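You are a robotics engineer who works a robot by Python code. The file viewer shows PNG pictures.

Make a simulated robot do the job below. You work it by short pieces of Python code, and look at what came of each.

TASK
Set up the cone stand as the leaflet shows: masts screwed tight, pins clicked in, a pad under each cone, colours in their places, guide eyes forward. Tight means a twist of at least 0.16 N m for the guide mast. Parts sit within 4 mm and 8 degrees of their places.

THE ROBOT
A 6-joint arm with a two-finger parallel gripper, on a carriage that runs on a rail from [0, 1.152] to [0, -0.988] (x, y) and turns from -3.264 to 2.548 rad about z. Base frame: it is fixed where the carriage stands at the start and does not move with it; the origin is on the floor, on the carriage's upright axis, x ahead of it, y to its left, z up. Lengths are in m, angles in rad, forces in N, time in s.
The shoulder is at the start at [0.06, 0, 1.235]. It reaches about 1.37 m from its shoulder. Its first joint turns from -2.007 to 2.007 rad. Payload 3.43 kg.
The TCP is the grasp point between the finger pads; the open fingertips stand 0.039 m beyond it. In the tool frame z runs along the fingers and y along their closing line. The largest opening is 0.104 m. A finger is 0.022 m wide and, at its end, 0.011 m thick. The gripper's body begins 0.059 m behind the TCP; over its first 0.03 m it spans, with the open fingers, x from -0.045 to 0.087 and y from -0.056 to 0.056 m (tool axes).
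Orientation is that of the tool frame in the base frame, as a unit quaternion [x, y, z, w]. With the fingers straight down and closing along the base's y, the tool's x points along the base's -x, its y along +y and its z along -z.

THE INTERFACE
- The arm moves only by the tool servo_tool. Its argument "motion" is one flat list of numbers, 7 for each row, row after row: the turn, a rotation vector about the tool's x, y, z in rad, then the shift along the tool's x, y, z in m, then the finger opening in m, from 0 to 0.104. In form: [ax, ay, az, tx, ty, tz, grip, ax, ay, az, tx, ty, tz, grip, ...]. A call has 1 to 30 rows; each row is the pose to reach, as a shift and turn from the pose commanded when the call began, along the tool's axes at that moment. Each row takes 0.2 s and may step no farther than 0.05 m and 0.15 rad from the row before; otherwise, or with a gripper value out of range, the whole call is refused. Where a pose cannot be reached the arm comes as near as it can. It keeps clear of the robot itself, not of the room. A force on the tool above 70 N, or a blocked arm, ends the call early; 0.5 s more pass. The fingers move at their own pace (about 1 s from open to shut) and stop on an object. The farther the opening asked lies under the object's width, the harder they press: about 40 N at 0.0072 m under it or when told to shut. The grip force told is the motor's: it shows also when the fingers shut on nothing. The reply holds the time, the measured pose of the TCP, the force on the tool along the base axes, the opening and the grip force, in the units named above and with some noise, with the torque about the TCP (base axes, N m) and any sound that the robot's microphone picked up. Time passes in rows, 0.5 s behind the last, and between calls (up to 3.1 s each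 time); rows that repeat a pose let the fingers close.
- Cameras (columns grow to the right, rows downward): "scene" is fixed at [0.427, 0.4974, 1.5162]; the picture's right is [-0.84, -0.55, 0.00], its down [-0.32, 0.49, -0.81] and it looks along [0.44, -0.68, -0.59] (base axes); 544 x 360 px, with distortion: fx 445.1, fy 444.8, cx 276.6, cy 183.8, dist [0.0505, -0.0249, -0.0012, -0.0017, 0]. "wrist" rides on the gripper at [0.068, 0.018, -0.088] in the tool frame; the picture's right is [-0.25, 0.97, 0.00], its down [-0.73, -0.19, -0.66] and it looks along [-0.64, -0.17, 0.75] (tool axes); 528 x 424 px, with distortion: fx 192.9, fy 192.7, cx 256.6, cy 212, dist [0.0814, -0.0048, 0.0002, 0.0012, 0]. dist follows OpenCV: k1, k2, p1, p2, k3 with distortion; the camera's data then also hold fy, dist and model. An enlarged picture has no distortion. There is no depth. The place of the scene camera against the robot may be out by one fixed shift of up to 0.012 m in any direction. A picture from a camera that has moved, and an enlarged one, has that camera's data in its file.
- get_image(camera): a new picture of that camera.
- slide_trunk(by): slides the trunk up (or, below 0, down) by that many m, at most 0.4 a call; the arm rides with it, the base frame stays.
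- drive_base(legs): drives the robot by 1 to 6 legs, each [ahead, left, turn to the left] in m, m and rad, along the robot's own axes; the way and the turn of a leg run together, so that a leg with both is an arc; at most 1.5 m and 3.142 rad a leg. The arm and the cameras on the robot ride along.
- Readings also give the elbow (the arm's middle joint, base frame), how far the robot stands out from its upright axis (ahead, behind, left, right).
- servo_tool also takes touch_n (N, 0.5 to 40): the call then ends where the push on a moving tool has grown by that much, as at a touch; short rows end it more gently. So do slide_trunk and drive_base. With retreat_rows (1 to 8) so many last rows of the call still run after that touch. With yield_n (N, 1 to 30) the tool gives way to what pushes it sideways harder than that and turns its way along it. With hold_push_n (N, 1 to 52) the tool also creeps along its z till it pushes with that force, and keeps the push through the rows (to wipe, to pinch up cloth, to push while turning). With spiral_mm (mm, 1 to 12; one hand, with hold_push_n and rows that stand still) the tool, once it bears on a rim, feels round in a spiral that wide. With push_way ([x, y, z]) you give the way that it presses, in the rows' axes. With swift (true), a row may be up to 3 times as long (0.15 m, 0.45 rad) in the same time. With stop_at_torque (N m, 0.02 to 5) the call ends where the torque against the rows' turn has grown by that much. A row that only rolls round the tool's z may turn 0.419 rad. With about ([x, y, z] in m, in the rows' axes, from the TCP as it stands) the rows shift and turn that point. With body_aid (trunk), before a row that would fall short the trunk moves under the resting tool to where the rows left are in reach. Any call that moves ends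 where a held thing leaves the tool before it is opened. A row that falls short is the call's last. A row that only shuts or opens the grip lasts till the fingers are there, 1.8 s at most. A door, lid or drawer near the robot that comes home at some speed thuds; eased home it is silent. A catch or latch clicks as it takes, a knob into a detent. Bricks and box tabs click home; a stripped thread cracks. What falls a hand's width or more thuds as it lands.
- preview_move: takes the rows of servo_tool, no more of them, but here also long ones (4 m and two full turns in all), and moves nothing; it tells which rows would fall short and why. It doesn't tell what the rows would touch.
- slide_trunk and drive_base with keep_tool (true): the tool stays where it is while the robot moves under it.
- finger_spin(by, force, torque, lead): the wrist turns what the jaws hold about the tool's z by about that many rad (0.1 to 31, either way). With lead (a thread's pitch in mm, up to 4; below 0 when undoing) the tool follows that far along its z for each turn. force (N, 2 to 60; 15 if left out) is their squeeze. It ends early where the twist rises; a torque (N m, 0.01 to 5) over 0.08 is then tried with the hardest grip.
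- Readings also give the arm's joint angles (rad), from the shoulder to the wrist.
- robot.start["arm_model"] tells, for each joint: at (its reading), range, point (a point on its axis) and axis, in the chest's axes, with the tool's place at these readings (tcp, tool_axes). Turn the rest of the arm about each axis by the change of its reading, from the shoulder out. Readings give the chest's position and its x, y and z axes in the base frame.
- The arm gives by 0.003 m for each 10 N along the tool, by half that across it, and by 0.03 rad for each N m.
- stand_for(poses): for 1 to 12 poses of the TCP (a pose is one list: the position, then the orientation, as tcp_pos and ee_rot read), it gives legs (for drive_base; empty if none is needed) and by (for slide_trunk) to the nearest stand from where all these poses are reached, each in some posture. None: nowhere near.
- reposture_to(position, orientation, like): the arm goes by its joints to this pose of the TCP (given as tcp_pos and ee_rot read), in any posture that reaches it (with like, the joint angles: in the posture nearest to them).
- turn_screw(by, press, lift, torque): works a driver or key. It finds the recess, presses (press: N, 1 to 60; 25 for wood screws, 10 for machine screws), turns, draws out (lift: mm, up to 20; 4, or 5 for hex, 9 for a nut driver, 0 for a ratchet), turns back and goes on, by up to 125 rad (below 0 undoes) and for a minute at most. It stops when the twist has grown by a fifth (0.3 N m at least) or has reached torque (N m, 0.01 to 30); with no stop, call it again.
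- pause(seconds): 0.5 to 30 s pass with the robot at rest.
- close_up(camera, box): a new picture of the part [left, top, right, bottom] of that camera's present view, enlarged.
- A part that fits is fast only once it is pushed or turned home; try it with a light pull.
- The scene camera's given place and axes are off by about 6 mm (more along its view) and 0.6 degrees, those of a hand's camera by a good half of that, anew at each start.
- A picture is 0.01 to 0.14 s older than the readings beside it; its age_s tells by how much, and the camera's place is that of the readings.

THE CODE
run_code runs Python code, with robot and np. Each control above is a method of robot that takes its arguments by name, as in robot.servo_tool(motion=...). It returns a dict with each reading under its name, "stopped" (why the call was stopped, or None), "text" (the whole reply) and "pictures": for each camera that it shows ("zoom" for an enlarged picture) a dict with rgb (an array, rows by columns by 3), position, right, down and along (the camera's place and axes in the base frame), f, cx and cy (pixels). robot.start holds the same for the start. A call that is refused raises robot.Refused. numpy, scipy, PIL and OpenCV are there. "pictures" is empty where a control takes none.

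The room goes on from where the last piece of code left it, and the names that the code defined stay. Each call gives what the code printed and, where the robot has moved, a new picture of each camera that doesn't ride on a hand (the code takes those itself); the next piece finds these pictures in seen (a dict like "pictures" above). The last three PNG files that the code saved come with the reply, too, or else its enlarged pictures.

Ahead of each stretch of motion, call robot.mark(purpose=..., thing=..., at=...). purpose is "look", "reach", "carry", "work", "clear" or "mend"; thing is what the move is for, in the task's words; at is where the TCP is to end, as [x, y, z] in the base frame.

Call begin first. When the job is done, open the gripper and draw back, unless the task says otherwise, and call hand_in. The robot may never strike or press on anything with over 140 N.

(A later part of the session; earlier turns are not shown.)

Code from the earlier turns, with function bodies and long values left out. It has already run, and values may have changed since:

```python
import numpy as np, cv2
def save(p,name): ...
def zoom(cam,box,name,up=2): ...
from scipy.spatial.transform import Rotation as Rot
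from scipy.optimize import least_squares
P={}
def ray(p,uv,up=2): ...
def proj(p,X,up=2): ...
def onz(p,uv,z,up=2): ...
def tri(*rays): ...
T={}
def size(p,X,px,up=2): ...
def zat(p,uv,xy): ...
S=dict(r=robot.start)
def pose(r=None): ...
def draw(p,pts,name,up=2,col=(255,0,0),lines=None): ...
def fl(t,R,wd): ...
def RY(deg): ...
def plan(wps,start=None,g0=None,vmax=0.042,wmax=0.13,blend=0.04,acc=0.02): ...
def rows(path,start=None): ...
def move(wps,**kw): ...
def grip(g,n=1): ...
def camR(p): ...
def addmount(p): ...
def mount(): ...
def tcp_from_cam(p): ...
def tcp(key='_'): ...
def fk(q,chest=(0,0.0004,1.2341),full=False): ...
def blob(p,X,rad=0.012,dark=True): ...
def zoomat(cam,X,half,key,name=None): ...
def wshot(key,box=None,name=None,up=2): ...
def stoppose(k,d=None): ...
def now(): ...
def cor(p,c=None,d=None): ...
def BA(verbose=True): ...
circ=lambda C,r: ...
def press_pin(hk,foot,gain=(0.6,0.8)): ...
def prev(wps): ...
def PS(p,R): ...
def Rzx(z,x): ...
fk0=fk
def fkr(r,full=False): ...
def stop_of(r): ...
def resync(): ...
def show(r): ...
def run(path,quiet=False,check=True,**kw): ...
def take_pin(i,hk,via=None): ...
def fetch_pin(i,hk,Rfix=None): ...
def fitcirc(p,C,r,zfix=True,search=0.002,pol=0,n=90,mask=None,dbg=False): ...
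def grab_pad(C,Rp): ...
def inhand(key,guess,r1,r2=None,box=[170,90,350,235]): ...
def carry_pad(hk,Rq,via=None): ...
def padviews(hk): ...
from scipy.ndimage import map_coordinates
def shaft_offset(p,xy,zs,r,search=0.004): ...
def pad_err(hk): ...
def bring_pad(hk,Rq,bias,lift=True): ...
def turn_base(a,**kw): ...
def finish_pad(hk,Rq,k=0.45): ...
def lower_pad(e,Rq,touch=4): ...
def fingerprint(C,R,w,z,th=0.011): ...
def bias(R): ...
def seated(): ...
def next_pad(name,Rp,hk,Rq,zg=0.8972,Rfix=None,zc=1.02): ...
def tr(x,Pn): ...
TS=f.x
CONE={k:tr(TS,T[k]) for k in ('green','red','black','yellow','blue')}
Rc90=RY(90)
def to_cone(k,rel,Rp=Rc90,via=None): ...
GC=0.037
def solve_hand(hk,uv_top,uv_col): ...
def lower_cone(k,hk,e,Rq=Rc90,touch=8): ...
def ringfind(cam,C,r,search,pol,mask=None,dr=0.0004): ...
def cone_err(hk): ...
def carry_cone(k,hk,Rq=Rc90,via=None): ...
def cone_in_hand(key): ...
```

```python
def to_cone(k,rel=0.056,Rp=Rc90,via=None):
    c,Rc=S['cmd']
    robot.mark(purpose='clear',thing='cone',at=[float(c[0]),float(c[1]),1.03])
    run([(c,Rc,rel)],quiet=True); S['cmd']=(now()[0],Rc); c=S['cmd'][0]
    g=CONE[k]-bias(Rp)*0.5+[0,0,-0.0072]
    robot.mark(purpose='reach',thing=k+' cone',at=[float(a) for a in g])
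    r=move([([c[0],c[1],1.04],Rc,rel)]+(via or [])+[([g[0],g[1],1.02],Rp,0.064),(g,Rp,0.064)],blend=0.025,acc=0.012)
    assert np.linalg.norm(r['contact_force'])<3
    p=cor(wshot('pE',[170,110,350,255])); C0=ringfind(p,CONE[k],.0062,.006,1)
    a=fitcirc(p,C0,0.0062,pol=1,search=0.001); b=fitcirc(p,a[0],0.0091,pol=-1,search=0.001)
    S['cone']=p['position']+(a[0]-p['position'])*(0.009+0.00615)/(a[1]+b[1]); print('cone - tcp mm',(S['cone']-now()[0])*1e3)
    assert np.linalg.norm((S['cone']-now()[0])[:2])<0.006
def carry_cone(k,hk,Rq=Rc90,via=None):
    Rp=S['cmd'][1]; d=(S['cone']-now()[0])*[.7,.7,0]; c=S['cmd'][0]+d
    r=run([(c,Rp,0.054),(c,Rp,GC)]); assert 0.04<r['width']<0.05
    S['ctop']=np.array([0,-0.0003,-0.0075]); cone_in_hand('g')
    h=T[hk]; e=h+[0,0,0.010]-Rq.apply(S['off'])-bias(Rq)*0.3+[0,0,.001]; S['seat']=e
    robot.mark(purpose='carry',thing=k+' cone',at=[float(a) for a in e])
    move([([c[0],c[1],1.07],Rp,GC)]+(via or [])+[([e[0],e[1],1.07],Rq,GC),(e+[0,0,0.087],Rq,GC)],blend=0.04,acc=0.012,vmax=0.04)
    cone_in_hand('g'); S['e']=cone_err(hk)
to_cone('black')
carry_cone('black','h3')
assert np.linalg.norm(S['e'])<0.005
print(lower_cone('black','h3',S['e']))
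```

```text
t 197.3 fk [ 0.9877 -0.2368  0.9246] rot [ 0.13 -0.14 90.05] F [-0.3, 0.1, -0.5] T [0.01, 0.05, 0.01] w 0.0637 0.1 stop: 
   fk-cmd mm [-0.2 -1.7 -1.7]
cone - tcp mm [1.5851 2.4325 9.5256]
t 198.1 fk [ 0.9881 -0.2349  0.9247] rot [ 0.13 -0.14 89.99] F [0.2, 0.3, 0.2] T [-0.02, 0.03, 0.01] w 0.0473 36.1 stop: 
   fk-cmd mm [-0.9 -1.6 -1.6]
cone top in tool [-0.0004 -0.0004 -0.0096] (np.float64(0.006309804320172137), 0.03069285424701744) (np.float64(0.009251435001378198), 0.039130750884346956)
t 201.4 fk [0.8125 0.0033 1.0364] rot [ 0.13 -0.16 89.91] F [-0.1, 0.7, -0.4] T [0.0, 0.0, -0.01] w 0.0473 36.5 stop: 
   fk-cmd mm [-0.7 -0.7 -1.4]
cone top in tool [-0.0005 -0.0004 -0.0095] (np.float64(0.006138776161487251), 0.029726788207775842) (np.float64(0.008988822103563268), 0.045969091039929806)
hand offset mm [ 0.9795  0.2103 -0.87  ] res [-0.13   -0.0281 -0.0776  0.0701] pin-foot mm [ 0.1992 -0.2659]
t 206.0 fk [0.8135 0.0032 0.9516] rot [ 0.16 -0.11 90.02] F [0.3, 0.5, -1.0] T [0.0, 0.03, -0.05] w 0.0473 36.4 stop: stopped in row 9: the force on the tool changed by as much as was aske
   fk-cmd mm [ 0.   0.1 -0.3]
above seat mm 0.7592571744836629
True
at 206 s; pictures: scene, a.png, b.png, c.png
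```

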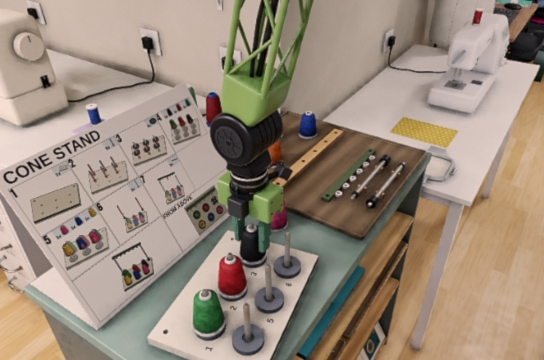

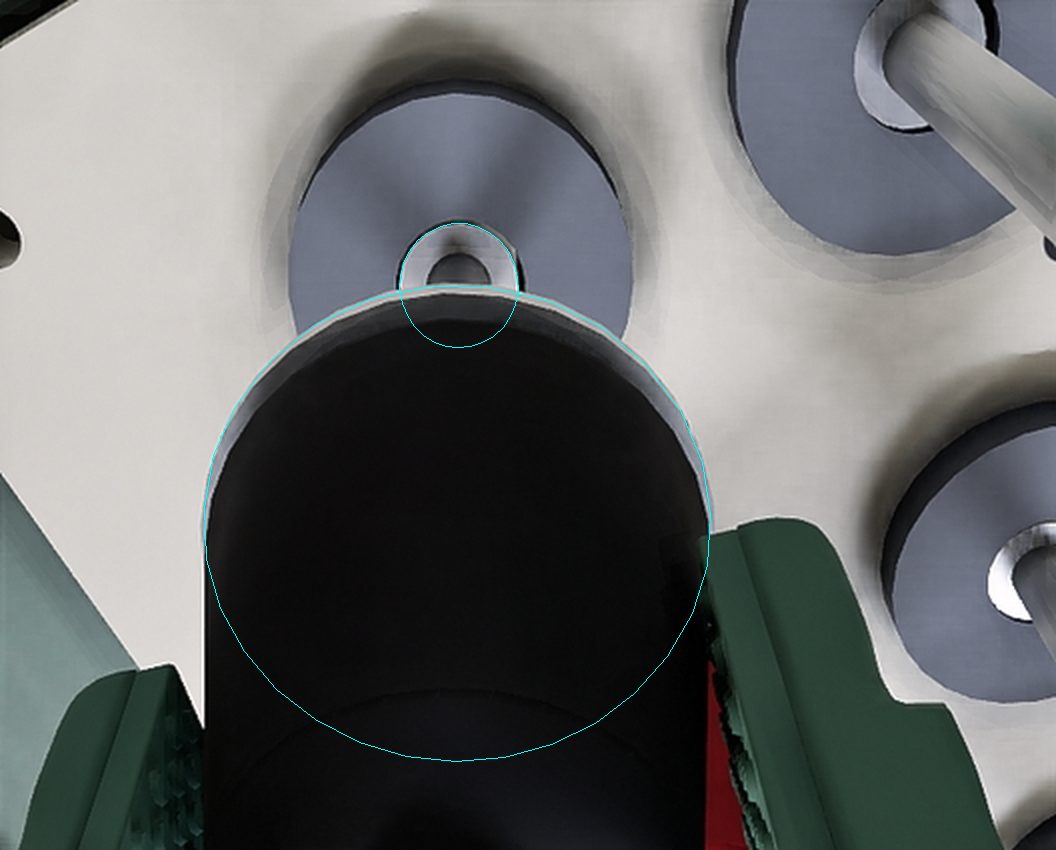

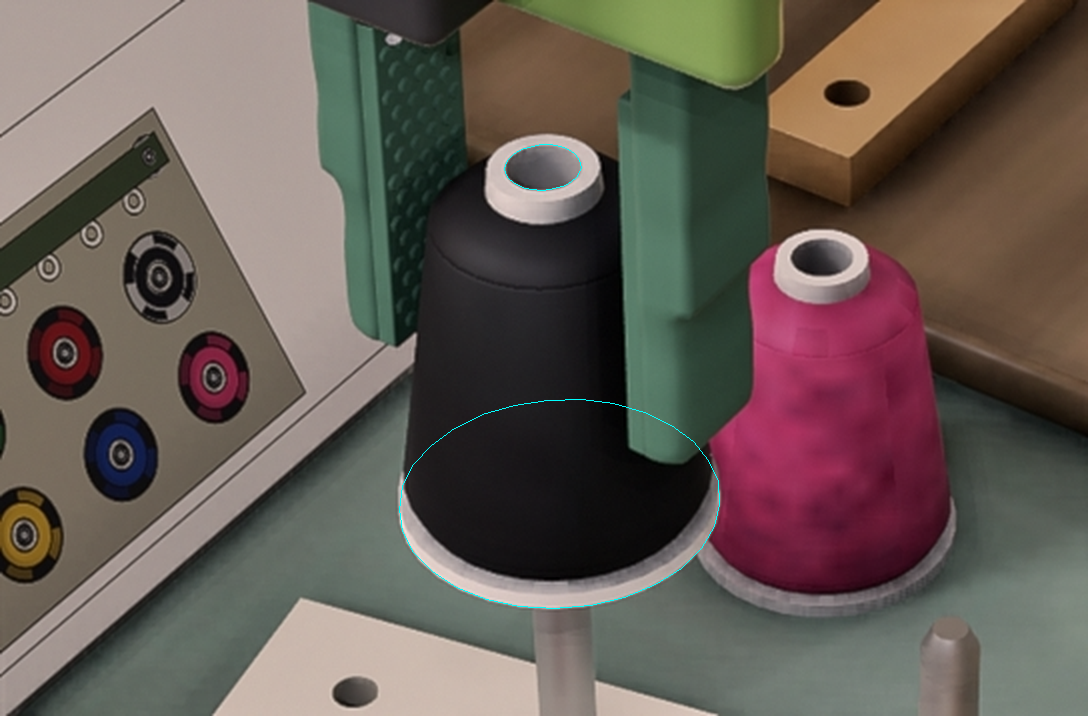

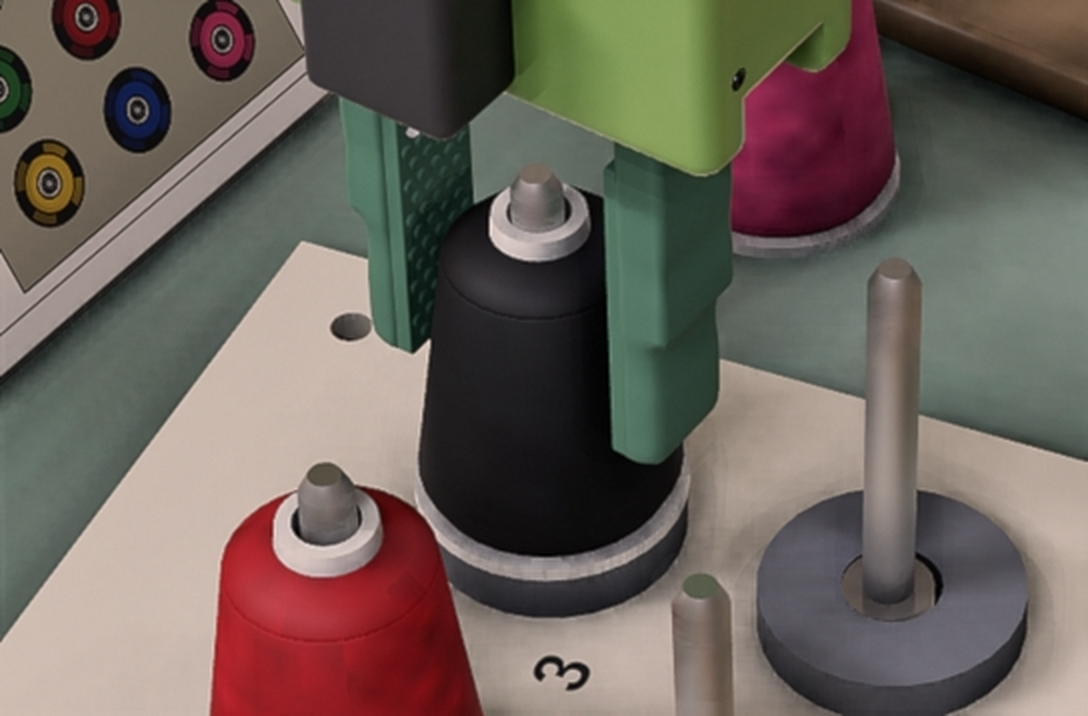

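```python
to_cone('yellow')
carry_cone('yellow','h4')
assert np.linalg.norm(S['e'])<0.005
print(lower_cone('yellow','h4',S['e']))
```

```text
t 210.7 fk [ 1.0681 -0.3573  0.9253] rot [-0.08 -0.04 90.11] F [-0.3, -0.5, -1.0] T [0.04, -0.02, 0.0] w 0.0636 0.0 stop: 
   fk-cmd mm [ 2.2 -1.  -1. ]
cone - tcp mm [-2.1104  1.7856  8.8911]
t 211.5 fk [ 1.0646 -0.3562  0.9254] rot [ 0.03  0.02 90.  ] F [-0.3, 0.5, 0.4] T [0.02, 0.02, 0.03] w 0.0469 34.7 stop: 
   fk-cmd mm [ 0.2 -1.1 -0.8]
cone top in tool [ 0.     -0.0002 -0.0084] (np.float64(0.006224667733054462), 0.029158859256608622) (np.float64(0.009095041456179615), 0.050074090818155725)
t 216.4 fk [0.7133 0.1573 1.0397] rot [-0.09 -0.07 89.93] F [0.2, 0.6, -0.4] T [0.01, 0.01, 0.01] w 0.0469 34.7 stop: 
   fk-cmd mm [ 0.7 -1.2  0.6]
cone top in tool [-0.     -0.0002 -0.0083] (np.float64(0.006146314005068873), 0.026649125620215736) (np.float64(0.008985744436047126), 0.03842954641536042)
hand offset mm [ 1.2252  0.556  -1.9651] res [-0.0236 -0.0051 -0.0179  0.0155] pin-foot mm [-1.5302  0.1152]
t 221.0 fk [0.7109 0.158  0.9522] rot [-0.1  -0.05 90.11] F [0.5, -0.1, 0.6] T [-0.02, 0.01, 0.0] w 0.0469 34.4 stop: stopped in row 9: the force on the tool changed by as much as was aske
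   fk-cmd mm [ 0.1 -0.   0.2]
above seat mm 0.16727816141381968
True
at 221 s; pictures: scene, a.png, b.png, c.png
```

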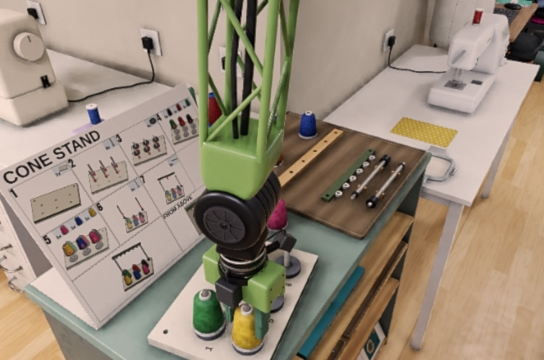

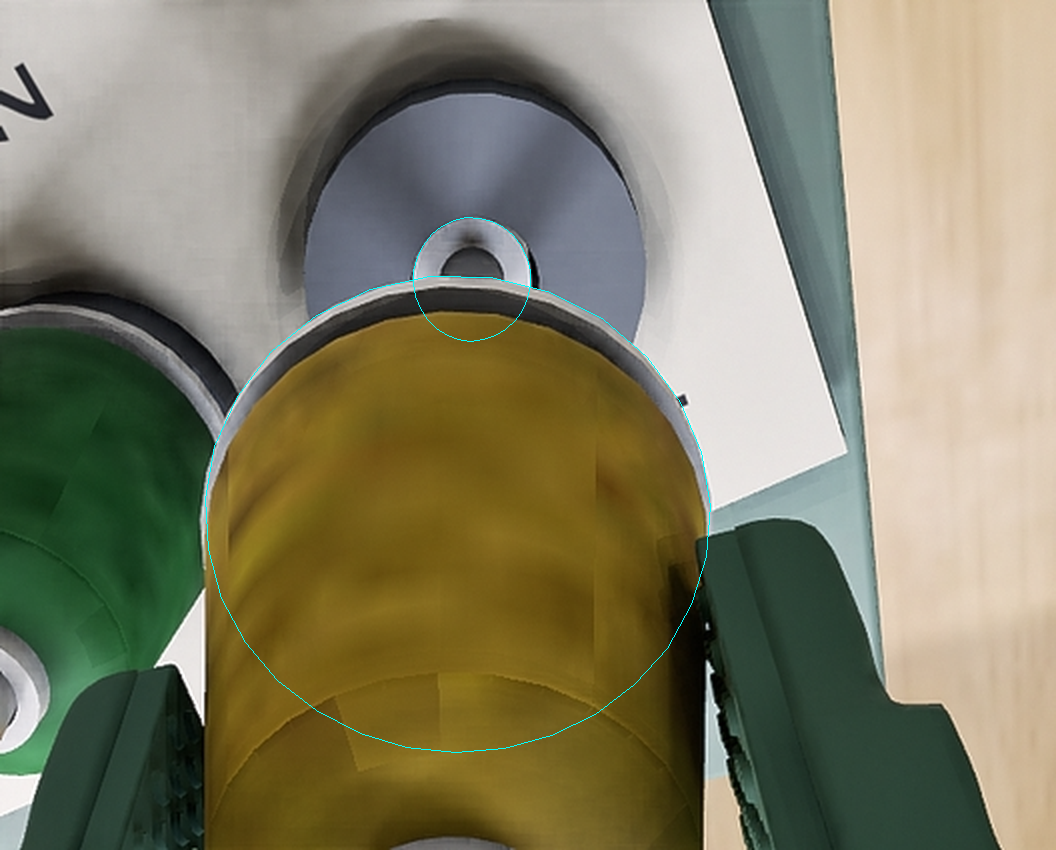

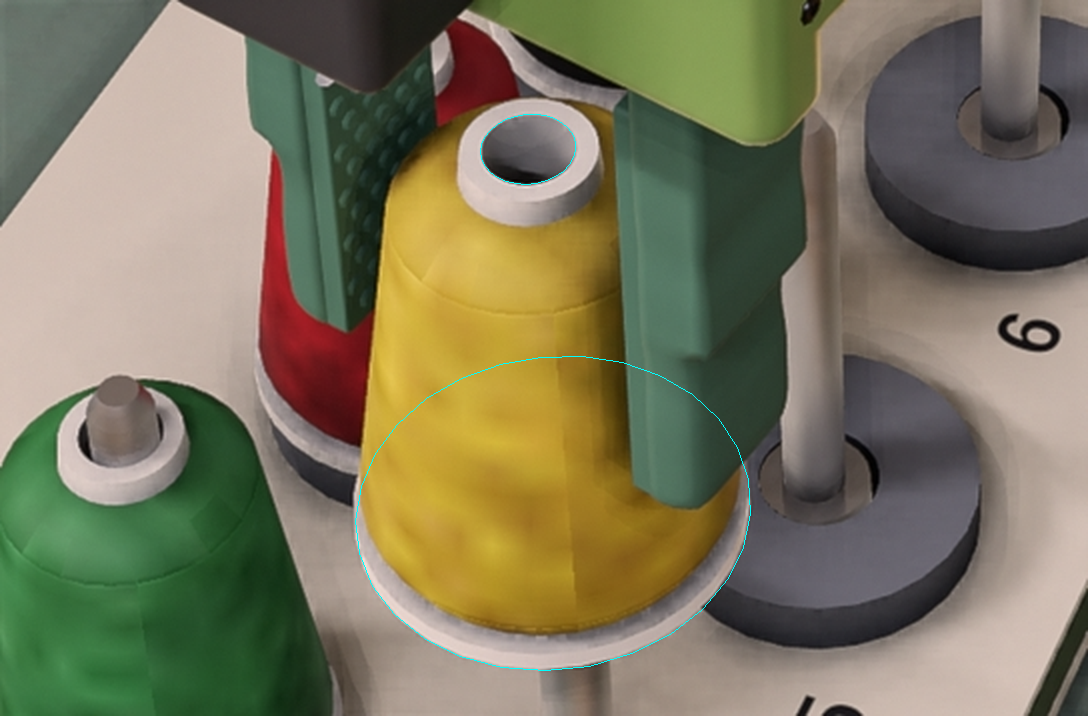

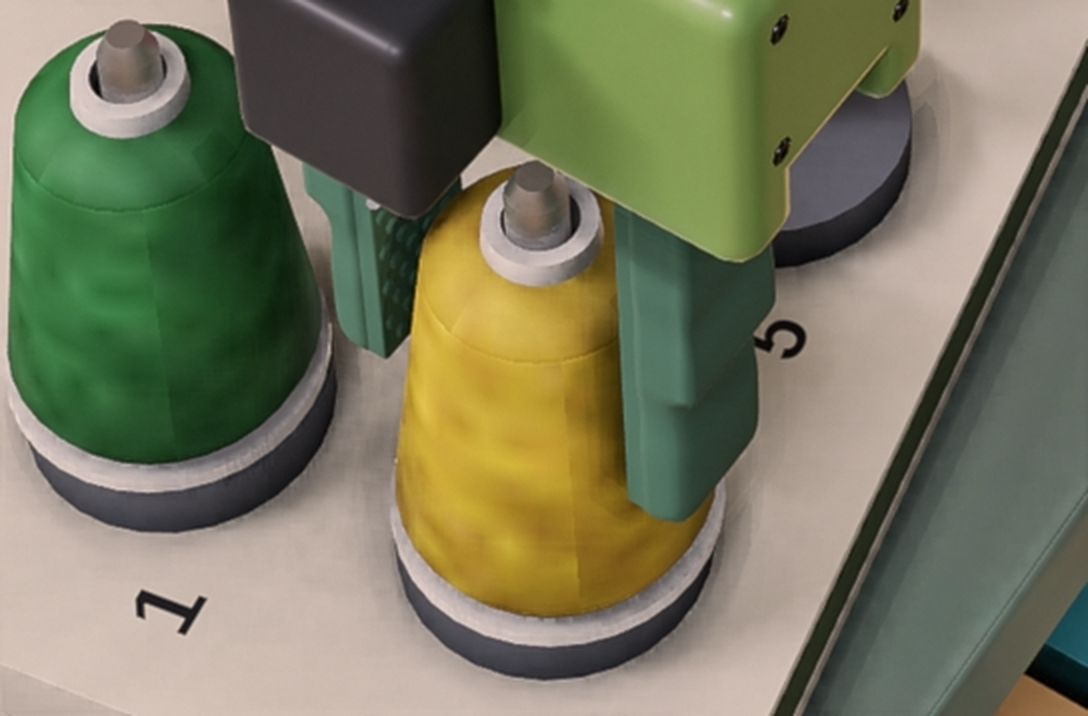

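```python
to_cone('blue',0.054)
carry_cone('blue','h5')
assert np.linalg.norm(S['e'])<0.005
print(lower_cone('blue','h5',S['e']))
```

```text
t 226.8 fk [ 0.983  -0.5039  0.9247] rot [ 0.24  0.17 90.13] F [-0.1, 0.2, 0.1] T [0.02, 0.02, -0.01] w 0.0634 0.0 stop: 
   fk-cmd mm [-0.2  0.6 -1.6]
cone - tcp mm [ 1.2495 -1.9731 10.1207]
t 227.6 fk [ 0.9852 -0.5051  0.9247] rot [ 0.19  0.16 90.13] F [0.1, -1.2, 0.1] T [0.01, 0.01, 0.02] w 0.0474 35.1 stop: 
   fk-cmd mm [ 1.1  0.8 -1.6]
cone top in tool [ 0.0004 -0.0003 -0.0102] (np.float64(0.006368385656937225), 0.03142876673312882) (np.float64(0.009314664549461978), 0.03616677182451643)
t 232.7 fk [0.7306 0.0753 1.0357] rot [ 0.18  0.06 90.12] F [-0.1, 0.3, -0.1] T [-0.01, -0.01, 0.02] w 0.0474 34.1 stop: 
   fk-cmd mm [ 2.  -0.1 -1.5]
cone top in tool [ 0.0004 -0.0003 -0.0102] (np.float64(0.006142965439562251), 0.027189935265423213) (np.float64(0.00900003211952264), 0.041105817500974515)
hand offset mm [-0.1644 -0.0381 -1.4144] res [ 0.161   0.0373  0.1139 -0.0906] pin-foot mm [-1.2278 -0.4545]
t 237.2 fk [0.7284 0.075  0.9509] rot [ 0.21  0.12 90.11] F [-0.9, -0.1, -0.3] T [0.0, -0.03, 0.02] w 0.0474 34.0 stop: stopped in row 9: the force on the tool changed by as much as was aske
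   fk-cmd mm [-0.1 -0.  -0.1]
above seat mm 0.6529698502927284
True
at 237 s; pictures: scene, a.png, b.png, c.png
```

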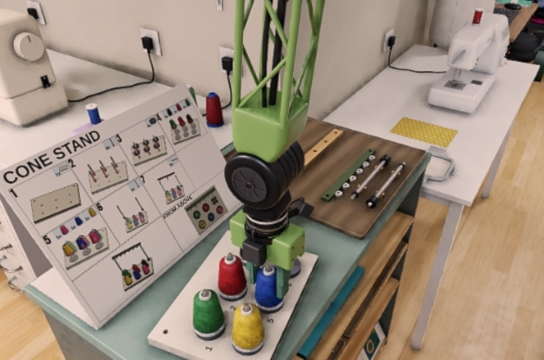

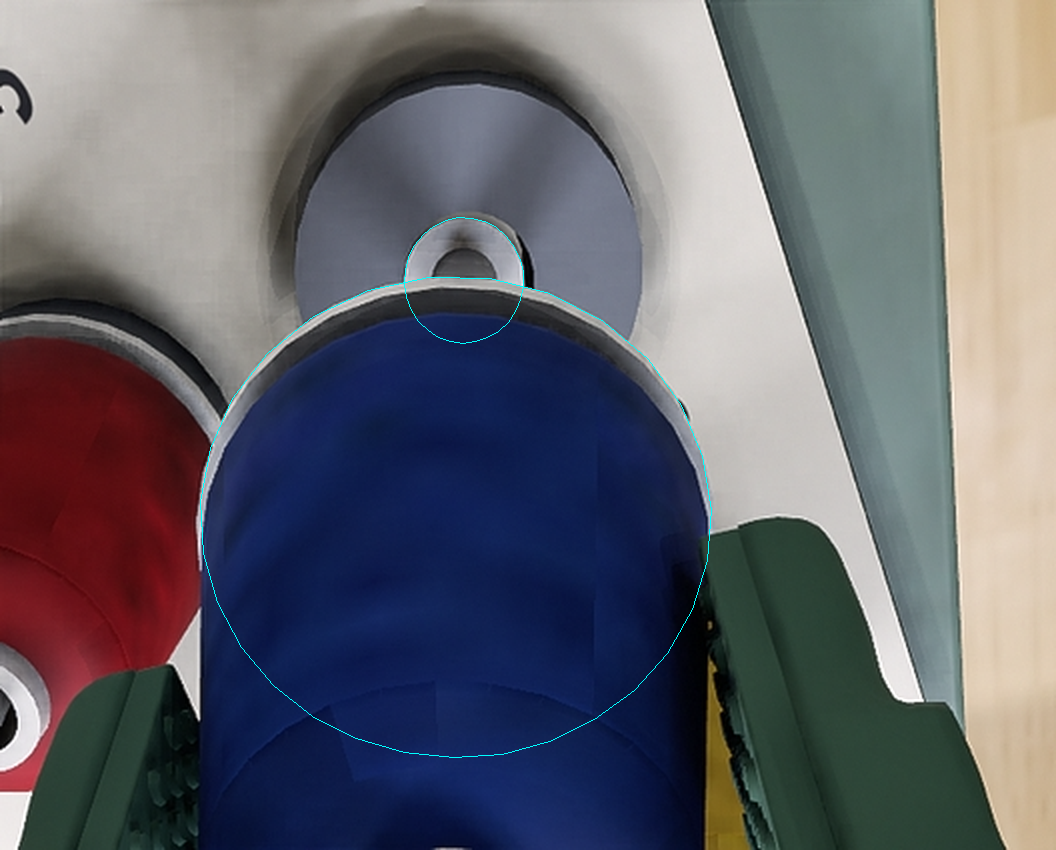

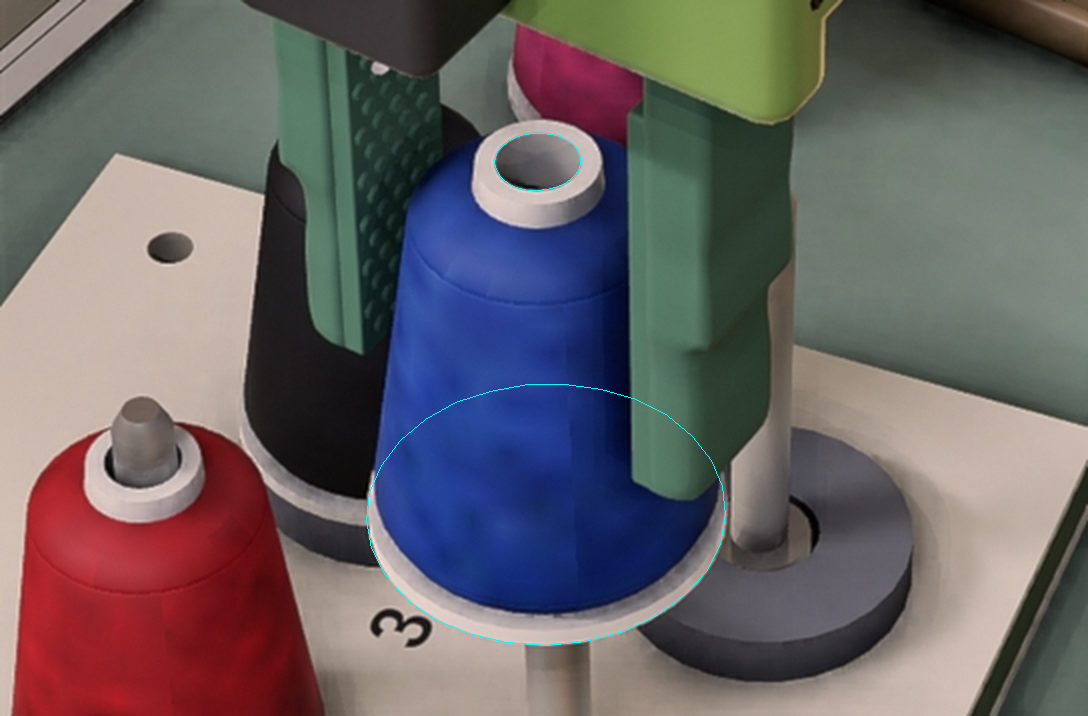

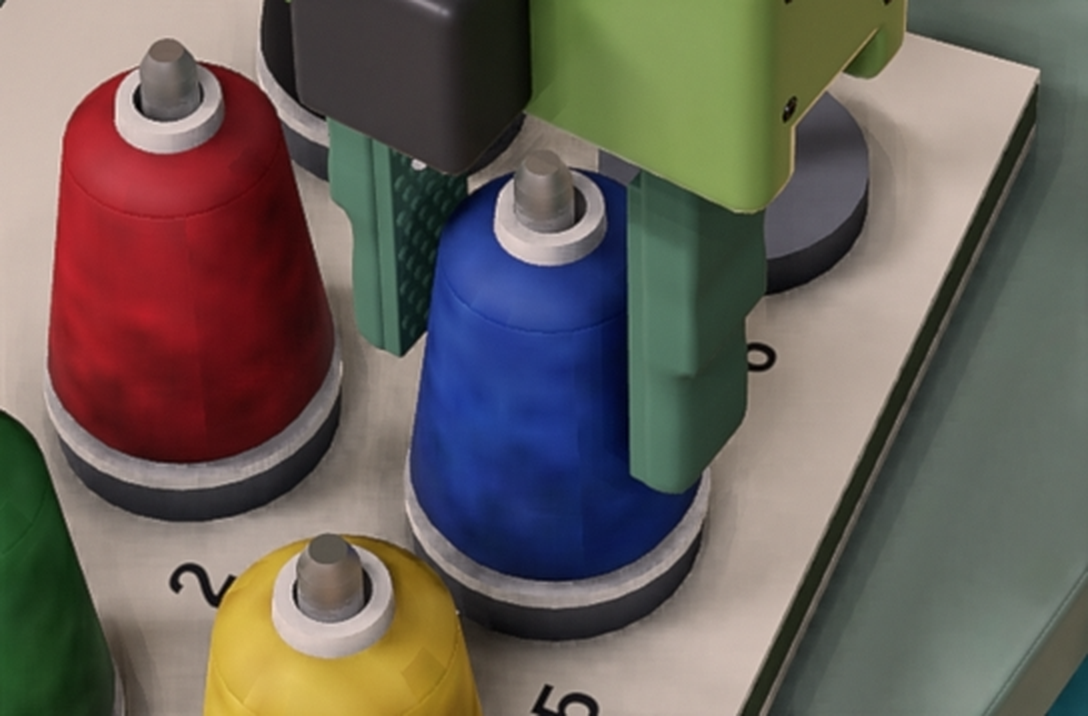

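```python
to_cone('pink',0.054)
carry_cone('pink','h6')
assert np.linalg.norm(S['e'])<0.005
print(lower_cone('pink','h6',S['e']))
```

```text
t 240.8 fk [ 0.8477 -0.1276  0.9198] rot [-0.16  0.05 90.03] F [0.5, -0.5, -0.3] T [-0.03, -0.01, 0.02] w 0.0637 0.1 stop: 
   fk-cmd mm [ 0.8 -0.6 -0.3]
cone - tcp mm [-0.1641 -0.3674  8.4132]
t 241.9 fk [ 0.8469 -0.1276  0.9193] rot [-0.18  0.09 90.14] F [-0.3, 1.5, 1.4] T [0.02, 0.03, 0.0] w 0.0444 31.4 stop: 
   fk-cmd mm [ 0.2 -0.3 -0.8]
cone top in tool [ 0.0005 -0.0003 -0.0089] (np.float64(0.006253921528079571), 0.025633769867933892) (np.float64(0.009170551312457658), 0.036983303023193324)
t 244.6 fk [ 0.7445 -0.008   1.0373] rot [ 0.08 -0.12 90.01] F [-0.1, 0.2, -1.1] T [0.01, -0.02, 0.01] w 0.0437 31.3 stop: 
   fk-cmd mm [-0.1  0.  -1.1]
cone top in tool [ 0.0007 -0.0002 -0.0091] (np.float64(0.006163094664789643), 0.02528644561445876) (np.float64(0.009027206493934873), 0.03137239344575427)
hand offset mm [ 0.8111 -0.0723 -1.6492] res [-0.1585 -0.0398 -0.1064  0.0792] pin-foot mm [-0.2243 -0.3624]
t 249.1 fk [ 0.7433 -0.0095  0.9516] rot [ 0.11 -0.05 90.12] F [-0.2, 0.6, -0.4] T [0.03, 0.0, -0.01] w 0.0437 31.6 stop: stopped in row 9: the force on the tool changed by as much as was aske
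   fk-cmd mm [-0.   0.1 -0.1]
above seat mm 0.12285766818986854
True
at 249 s; pictures: scene, a.png, b.png, c.png
```

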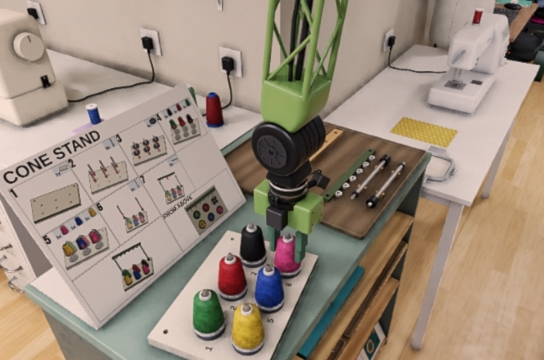

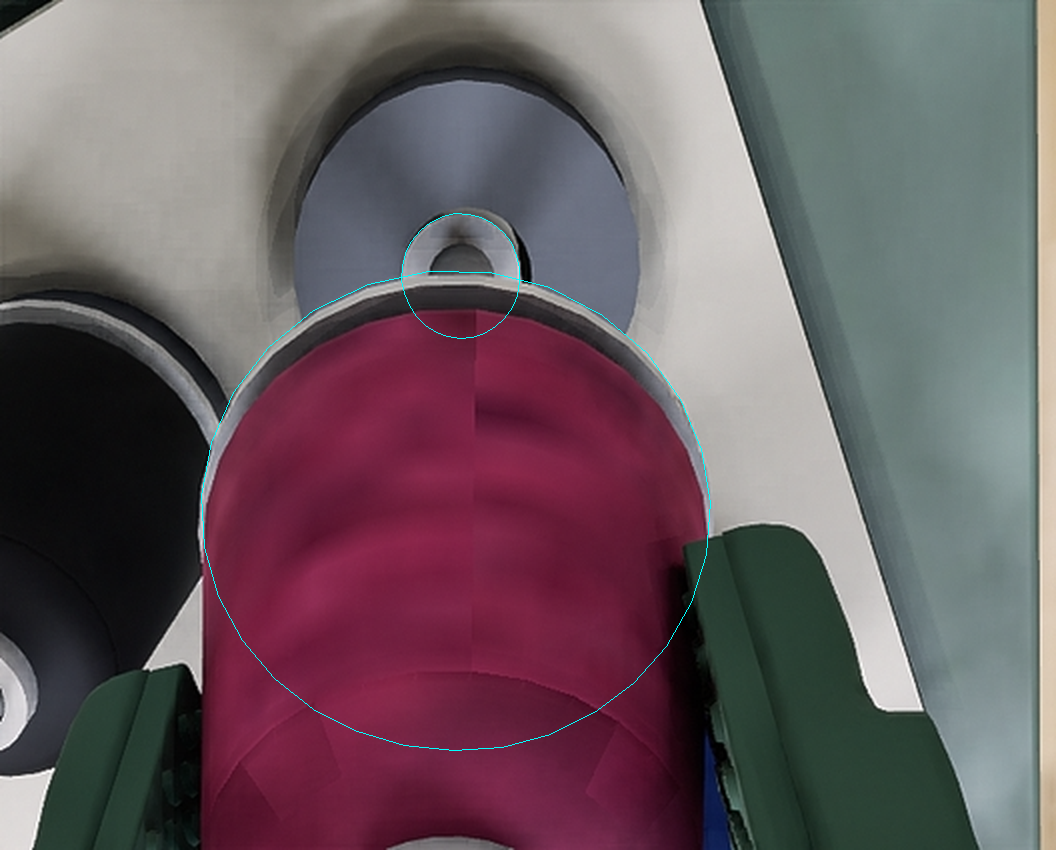

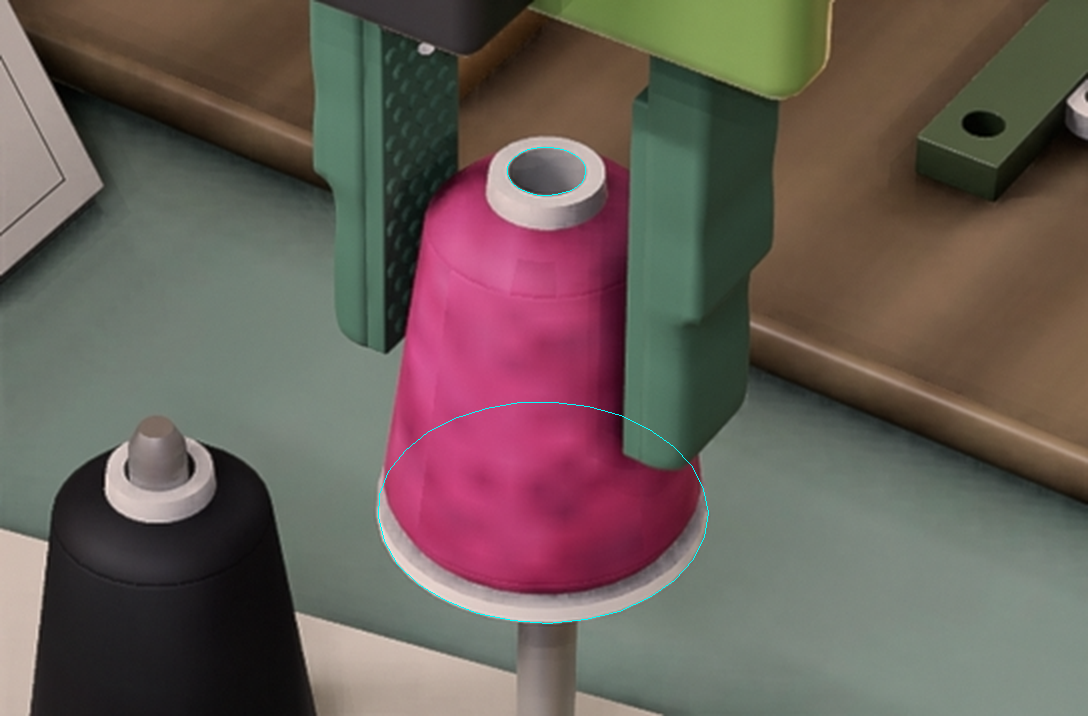

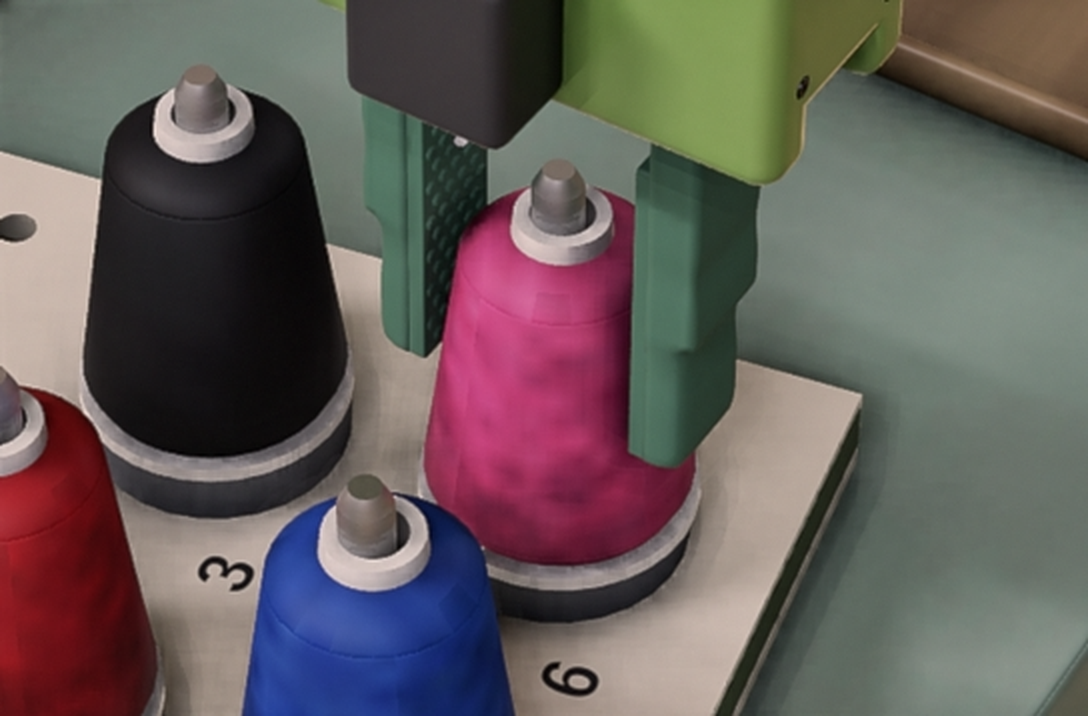

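```python
for n,obs in dict(Astud=[('s_mast',(478,519)),('w_mast',(951,257))],Btip=[('s_mast',(335,463)),('w_mast',(997,459))],Atip=[('s_mast',(746,175)),('fL',(425,101))],
   crA1near=[('s_mast',(581,425)),('w_mast',(660,290))],crA1far=[('s_mast',(530,405)),('w_mast',(685,363))],crA2near=[('s_mast',(704,264)),('w_mast',(206,406))],crB1near=[('s_mast',(438,374)),('w_mast',(737,484))],crB2near=[('s_mast',(569,220)),('w_mast',(307,585))]).items():
    X,e=tri(*[ray(cor(k),uv) for k,uv in obs]); T[n]=X; print(n,X,e)
zm=T['Astud'][2]
p=cor('w_mast')
for n,uv in dict(studend=(951,257),knobend=(908,262),knobtop=(808,285),collarin=(82,471),collarout=(52,478)).items(): print(n,onz(p,uv,zm))
P['s_mast3']=zoom('scene',[340,150,430,215],'a.png')
draw(cor('s_mast3'),[tr(TS,T[k]) for k in ('Astud','Btip','Atip','crA1near','crA2near','crB1near','crB2near')],'a.png')
```

```text
Astud [ 0.6883 -0.2774  0.8788] [0.9, 0.9]
Btip [ 0.7337 -0.2802  0.8781] [0.8, 0.8]
Atip [ 0.6876 -0.4927  0.8775] [0.7, 0.7]
crA1near [ 0.6807 -0.3356  0.8782] [0.6, 0.6]
crA1far [ 0.6968 -0.3363  0.8785] [0.4, 0.4]
crA2near [ 0.6808 -0.4365  0.8775] [0.7, 0.7]
crB1near [ 0.7256 -0.3353  0.879 ] [0.3, 0.3]
crB2near [ 0.7253 -0.4362  0.878 ] [0.5, 0.5]
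studend [ 0.6892 -0.2774  0.8788]
knobend [ 0.6881 -0.2859  0.8788]
knobtop [ 0.6876 -0.3066  0.8788]
collarin [ 0.6879 -0.4689  0.8788]
collarout [ 0.6877 -0.476   0.8788]
at 249 s; pictures: a.png
```

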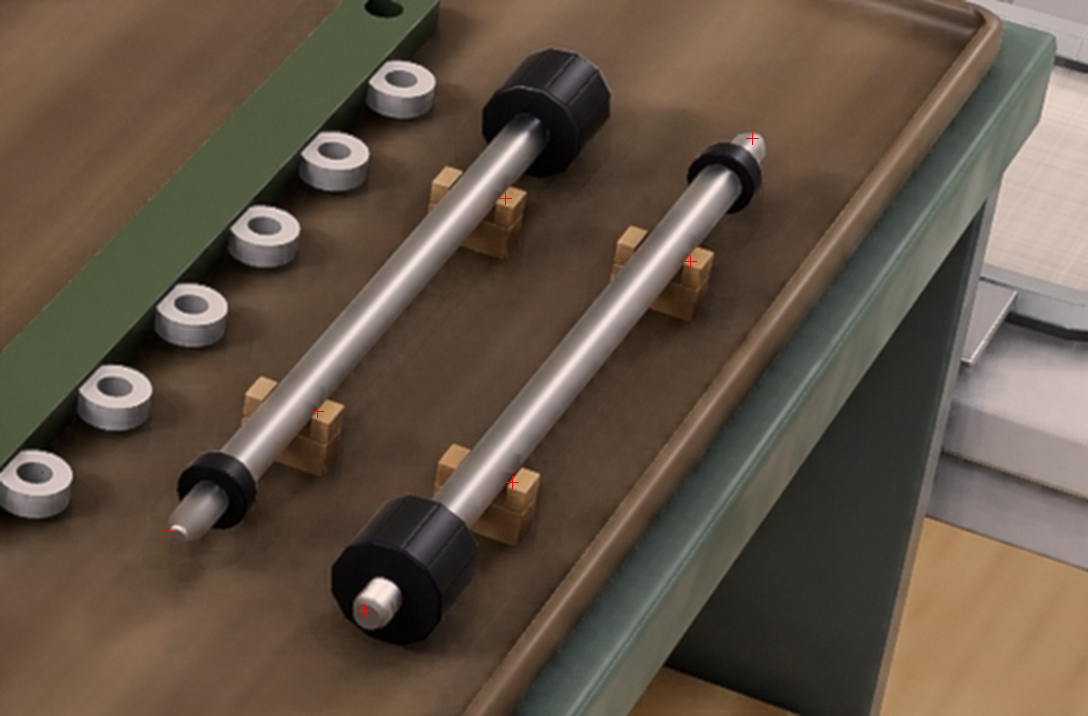

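```python
def rod_plane(p,A,B,r,search=0.003,n=7,rt=0.0006):
    """points on the rod's axis as seen (they lie in the plane through camera and true axis)"""
    img=cv2.GaussianBlur(p['rgb'].astype(np.float32),(0,0),0.7); A=np.array(A);B=np.array(B); u=(B-A)/np.linalg.norm(B-A); out=[];ws=[]
    for f in np.linspace(0,1,n):
        X=A+(B-A)*f; nn=np.cross(u,X-p['position']); nn/=np.linalg.norm(nn); ss=np.arange(-r-search,r+search,0.00005); G=0
        for dl in np.linspace(-.002,.002,5):
            uv=proj(p,X+dl*u+ss[:,None]*nn,1)
            G=G+np.gradient(np.stack([map_coordinates(img[...,k],[uv[:,1],uv[:,0]],order=1,mode='nearest') for k in range(3)],1),axis=0)
        G=np.linalg.norm(G,axis=1); best=(-1,)
        for w in range(int((2*r-rt)/0.00005),int((2*r+rt)/0.00005)):
            sc=np.sqrt(G[:-w]*G[w:]); i=np.argmax(sc)
            if sc[i]>best[0]: best=(sc[i],(ss[i]+ss[i+w])/2,ss[i+w]-ss[i])
        out.append(X+nn*best[1]); ws.append((round(best[1]*1e3,2),round(best[2]*1e3,2)))
    return np.array(out),ws
q=cor('s_mast3'); ZM=0.8782
for n,uvs in dict(B=[(180,528),(256,462),(400,281),(520,139)],A=[(371,610),(452,512),(600,333),(720,186)]).items():
    print(n,[onz(q,uv,ZM) for uv in uvs])
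for x0 in (0.7365,0.691):
    pts,ws=rod_plane(q,[x0,-0.345,ZM],[x0-0.001,-0.42,ZM],.005); print(ws); print([ (q['position']+(X-q['position'])*(ZM-q['position'][2])/(X[2]-q['position'][2]))[:2] for X in pts])
def Rpick(az,al=45):
    m=np.array([np.cos(np.radians(az)),np.sin(np.radians(az)),0]); s,c=np.sin(np.radians(al)),np.cos(np.radians(al)); return Rzx(m*s+[0,0,-c],m*c+[0,0,s])
def Rplace(phi,be=45):
    u=np.array([np.cos(np.radians(phi)),np.sin(np.radians(phi)),0]); s,c=np.sin(np.radians(be)),np.cos(np.radians(be)); return Rzx(-u*s+[0,0,-c],u*c+[0,0,-s])
def ik_path(path,q0=None,heading=None):
    r=S['r']; C=Rot.from_matrix(np.array(r['chest axes']).T) if heading is None else Rot.from_euler('z',heading); c=np.array(r['chest position']); q=np.array(r['joint angles'] if q0 is None else q0,float); out=[]
    ii=[0,1,3,4,5,6]
    for p,R,g in path:
        def res(x):
            qq=np.zeros(7); qq[ii]=x; t,Rr=fk0(qq,(0,0,0)); return np.r_[C.apply(t)+c-p,((C*Rr)*R.inv()).as_rotvec()*.2]
        s=least_squares(res,q[ii]); q=np.zeros(7); q[ii]=s.x; out.append(q)
    return np.array(out)
gB=np.array([0.7365,-0.367,ZM]); RB=Rpick(-90); GP=np.array([0,0,0.0166])
c=S['cmd'][0]; tB=gB-RB.apply(GP); mL=T['mL']
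def tplace(h,phi,sg=0.125,up=0): R=Rplace(phi); return h+[0,0,sg+up]-R.apply(GP),R
path=plan([([c[0],c[1],1.03],Rc90,.05),(tB+[0,0.02,0.11],RB,.02),(tB,RB,.02),(tB+[0,0,.05],RB,0),([0.80,-0.15,1.14],Rplace(-75),0),(*tplace(mL,-50,up=.11),0),(*tplace(mL,-50),0)]+[(*tplace(mL,ph),0) for ph in (-70,-90,-110,-130,-140)]+[(mL+[0,0,.19],RY(40),0)])
Q=ik_path(path); print(np.round(Q[::2],2))
```

```text
B [array([ 0.7366, -0.2782,  0.8782]), array([ 0.733 , -0.3079,  0.8782]), array([ 0.7345, -0.3876,  0.8782]), array([ 0.7343, -0.4571,  0.8782])]
A [array([ 0.6919, -0.2742,  0.8782]), array([ 0.691 , -0.3141,  0.8782]), array([ 0.6892, -0.3927,  0.8782]), array([ 0.688 , -0.4633,  0.8782])]
[(np.float64(-1.05), np.float64(10.0)), (np.float64(-1.05), np.float64(9.9)), (np.float64(-1.0), np.float64(10.0)), (np.float64(-0.98), np.float64(9.85)), (np.float64(-1.03), np.float64(9.85)), (np.float64(-1.05), np.float64(10.0)), (np.float64(2.35), np.float64(9.4))]
[array([ 0.7353, -0.3444]), array([ 0.7352, -0.3568]), array([ 0.7351, -0.3694]), array([ 0.7349, -0.3819]), array([ 0.7347, -0.3943]), array([ 0.7345, -0.4068]), array([ 0.7381, -0.4216])]
[(np.float64(-0.35), np.float64(10.0)), (np.float64(-0.4), np.float64(10.0)), (np.float64(-0.4), np.float64(9.9)), (np.float64(-0.48), np.float64(9.95)), (np.float64(-0.58), np.float64(10.05)), (np.float64(-0.58), np.float64(10.05)), (np.float64(-0.68), np.float64(10.05))]
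[array([ 0.6906, -0.3448]), array([ 0.6904, -0.3573]), array([ 0.6902, -0.3698]), array([ 0.69  , -0.3822]), array([ 0.6897, -0.3947]), array([ 0.6895, -0.4072]), array([ 0.6893, -0.4196])]
[[-0.09  0.89  0.    2.09  0.    0.15 -1.58]
 [-0.07  0.81  0.    2.1  -0.19  0.23 -1.41]
 [-0.02  0.83  0.    2.1  -0.9   0.31 -0.77]
 [ 0.04  0.86  0.    2.09 -1.31  0.45 -0.44]
 [ 0.11  0.91  0.    2.07 -1.56  0.63 -0.27]
 [ 0.17  0.98  0.    2.04 -1.71  0.76 -0.16]
 [ 0.19  1.09  0.    2.   -1.8   0.77 -0.07]
 [ 0.19  1.    0.    2.02 -1.71  0.67 -0.2 ]
 [ 0.2   0.92  0.    2.   -1.37  0.44 -0.6 ]
 [ 0.22  0.86  0.    1.96 -0.61  0.35 -1.41]
 [ 0.24  0.83  0.    1.9   0.07  0.49 -2.11]
 [ 0.25  0.82  0.    1.84  0.39  0.72 -2.42]
 [ 0.26  0.83  0.    1.78  0.56  0.97 -2.58]
 [ 0.24  0.85  0.    1.74  0.68  1.17 -2.66]
 [ 0.13  0.85  0.    1.74  0.68  1.17 -2.66]
 [ 0.02  0.86  0.    1.72  0.69  1.17 -2.64]
 [-0.08  0.88  0.    1.67  0.68  1.19 -2.62]
 [-0.18  0.91  0.    1.6   0.67  1.22 -2.6 ]
 [-0.21  0.99  0.    1.59  0.69  1.17 -2.64]
 [-0.19  1.03  0.    1.63  0.8   1.07 -2.65]
 [-0.18  1.    0.    1.74  1.01  0.95 -2.64]
 [-0.17  0.97  0.    1.84  1.27  0.83 -2.69]
 [-0.18  0.95  0.    1.94  1.59  0.75 -2.78]
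 [-0.2   0.93  0.    2.03  1.96  0.7  -2.9 ]
 [-0.24  0.92  0.    2.1   2.34  0.7  -3.02]
 [-0.29  0.88  0.    2.11  2.52  0.56 -3.  ]
 [-0.32  0.84  0.    2.01  2.    0.21 -2.45]
 [-0.35  0.83  0.    1.88  0.26  0.29 -0.68]
 [-0.37  0.84  0.    1.79 -0.    0.51 -0.42]]
at 249 s; pictures: none, as the robot has not moved
```

```python
c,Rc=S['cmd']
robot.mark(purpose='clear',thing='pink cone',at=[float(c[0]),float(c[1]),1.03])
run([(c,Rc,0.054)],quiet=True); S['cmd']=(now()[0],Rc); c=S['cmd'][0]
gB=np.array([0.7351,-0.3673,ZM]); RB=Rpick(-90.8); tB=gB-RB.apply(GP)
robot.mark(purpose='reach',thing='mast',at=[float(a) for a in tB])
move([([c[0],c[1],1.035],Rc,.054),([tB[0],-0.2,1.03],Rpick(-90.4,25),.035),(tB+[0,0.01,0.07],RB,.022),(tB+[0,0,0.022],RB,.022)],blend=0.03,acc=0.012)
p=cor(wshot('mB0',None)); q=cor(zoomat('scene',gB+[0,0,.02],45,'smB0'))
uB=np.array([np.cos(np.radians(-90.8)),np.sin(np.radians(-90.8)),0])
def fl2(t,R,w):
    zt=0.0389-0.185*(.104-w); return [[t+R.apply([x,s*w/2,z]) for x,z in [(.011,-.03),(.011,zt),(-.011,zt),(-.011,-.03)]] for s in (1,-1)]
draw(p,[],'a.png',lines=[[gB-uB*.08,gB+uB*.125]]); draw(q,[],'b.png',lines=fl2(*now(),.022)+fl2(*now(),.022)[:0])
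p=cor(wshot('mB1',[200,60,330,230])); print(rod_plane(p,gB+uB*.02,gB+uB*.055,.005)); draw(p,[],'c.png',lines=[[gB-uB*.03,gB+uB*.125]])
```

```text
t 253.1 fk [ 0.7366 -0.3539  0.9125] rot [-34.89  35.32  84.19] F [0.6, 0.8, -0.6] T [0.0, -0.02, 0.0] w 0.0215 0.0 stop: 
   fk-cmd mm [1.3 1.6 0.6]
(array([[ 0.7363, -0.3873,  0.8784],
       [ 0.7363, -0.3932,  0.8784],
       [ 0.7362, -0.399 ,  0.8784],
       [ 0.7362, -0.4048,  0.8784],
       [ 0.7361, -0.4107,  0.8784],
       [ 0.736 , -0.4165,  0.8784],
       [ 0.736 , -0.4223,  0.8784]]), [(np.float64(1.52), np.float64(9.95)), (np.float64(1.57), np.float64(9.95)), (np.float64(1.6), np.float64(9.9)), (np.float64(1.6), np.float64(9.9)), (np.float64(1.62), np.float64(9.95)), (np.float64(1.62), np.float64(9.95)), (np.float64(1.67), np.float64(9.95))])
at 253 s; pictures: scene, a.png, b.png, c.png
```

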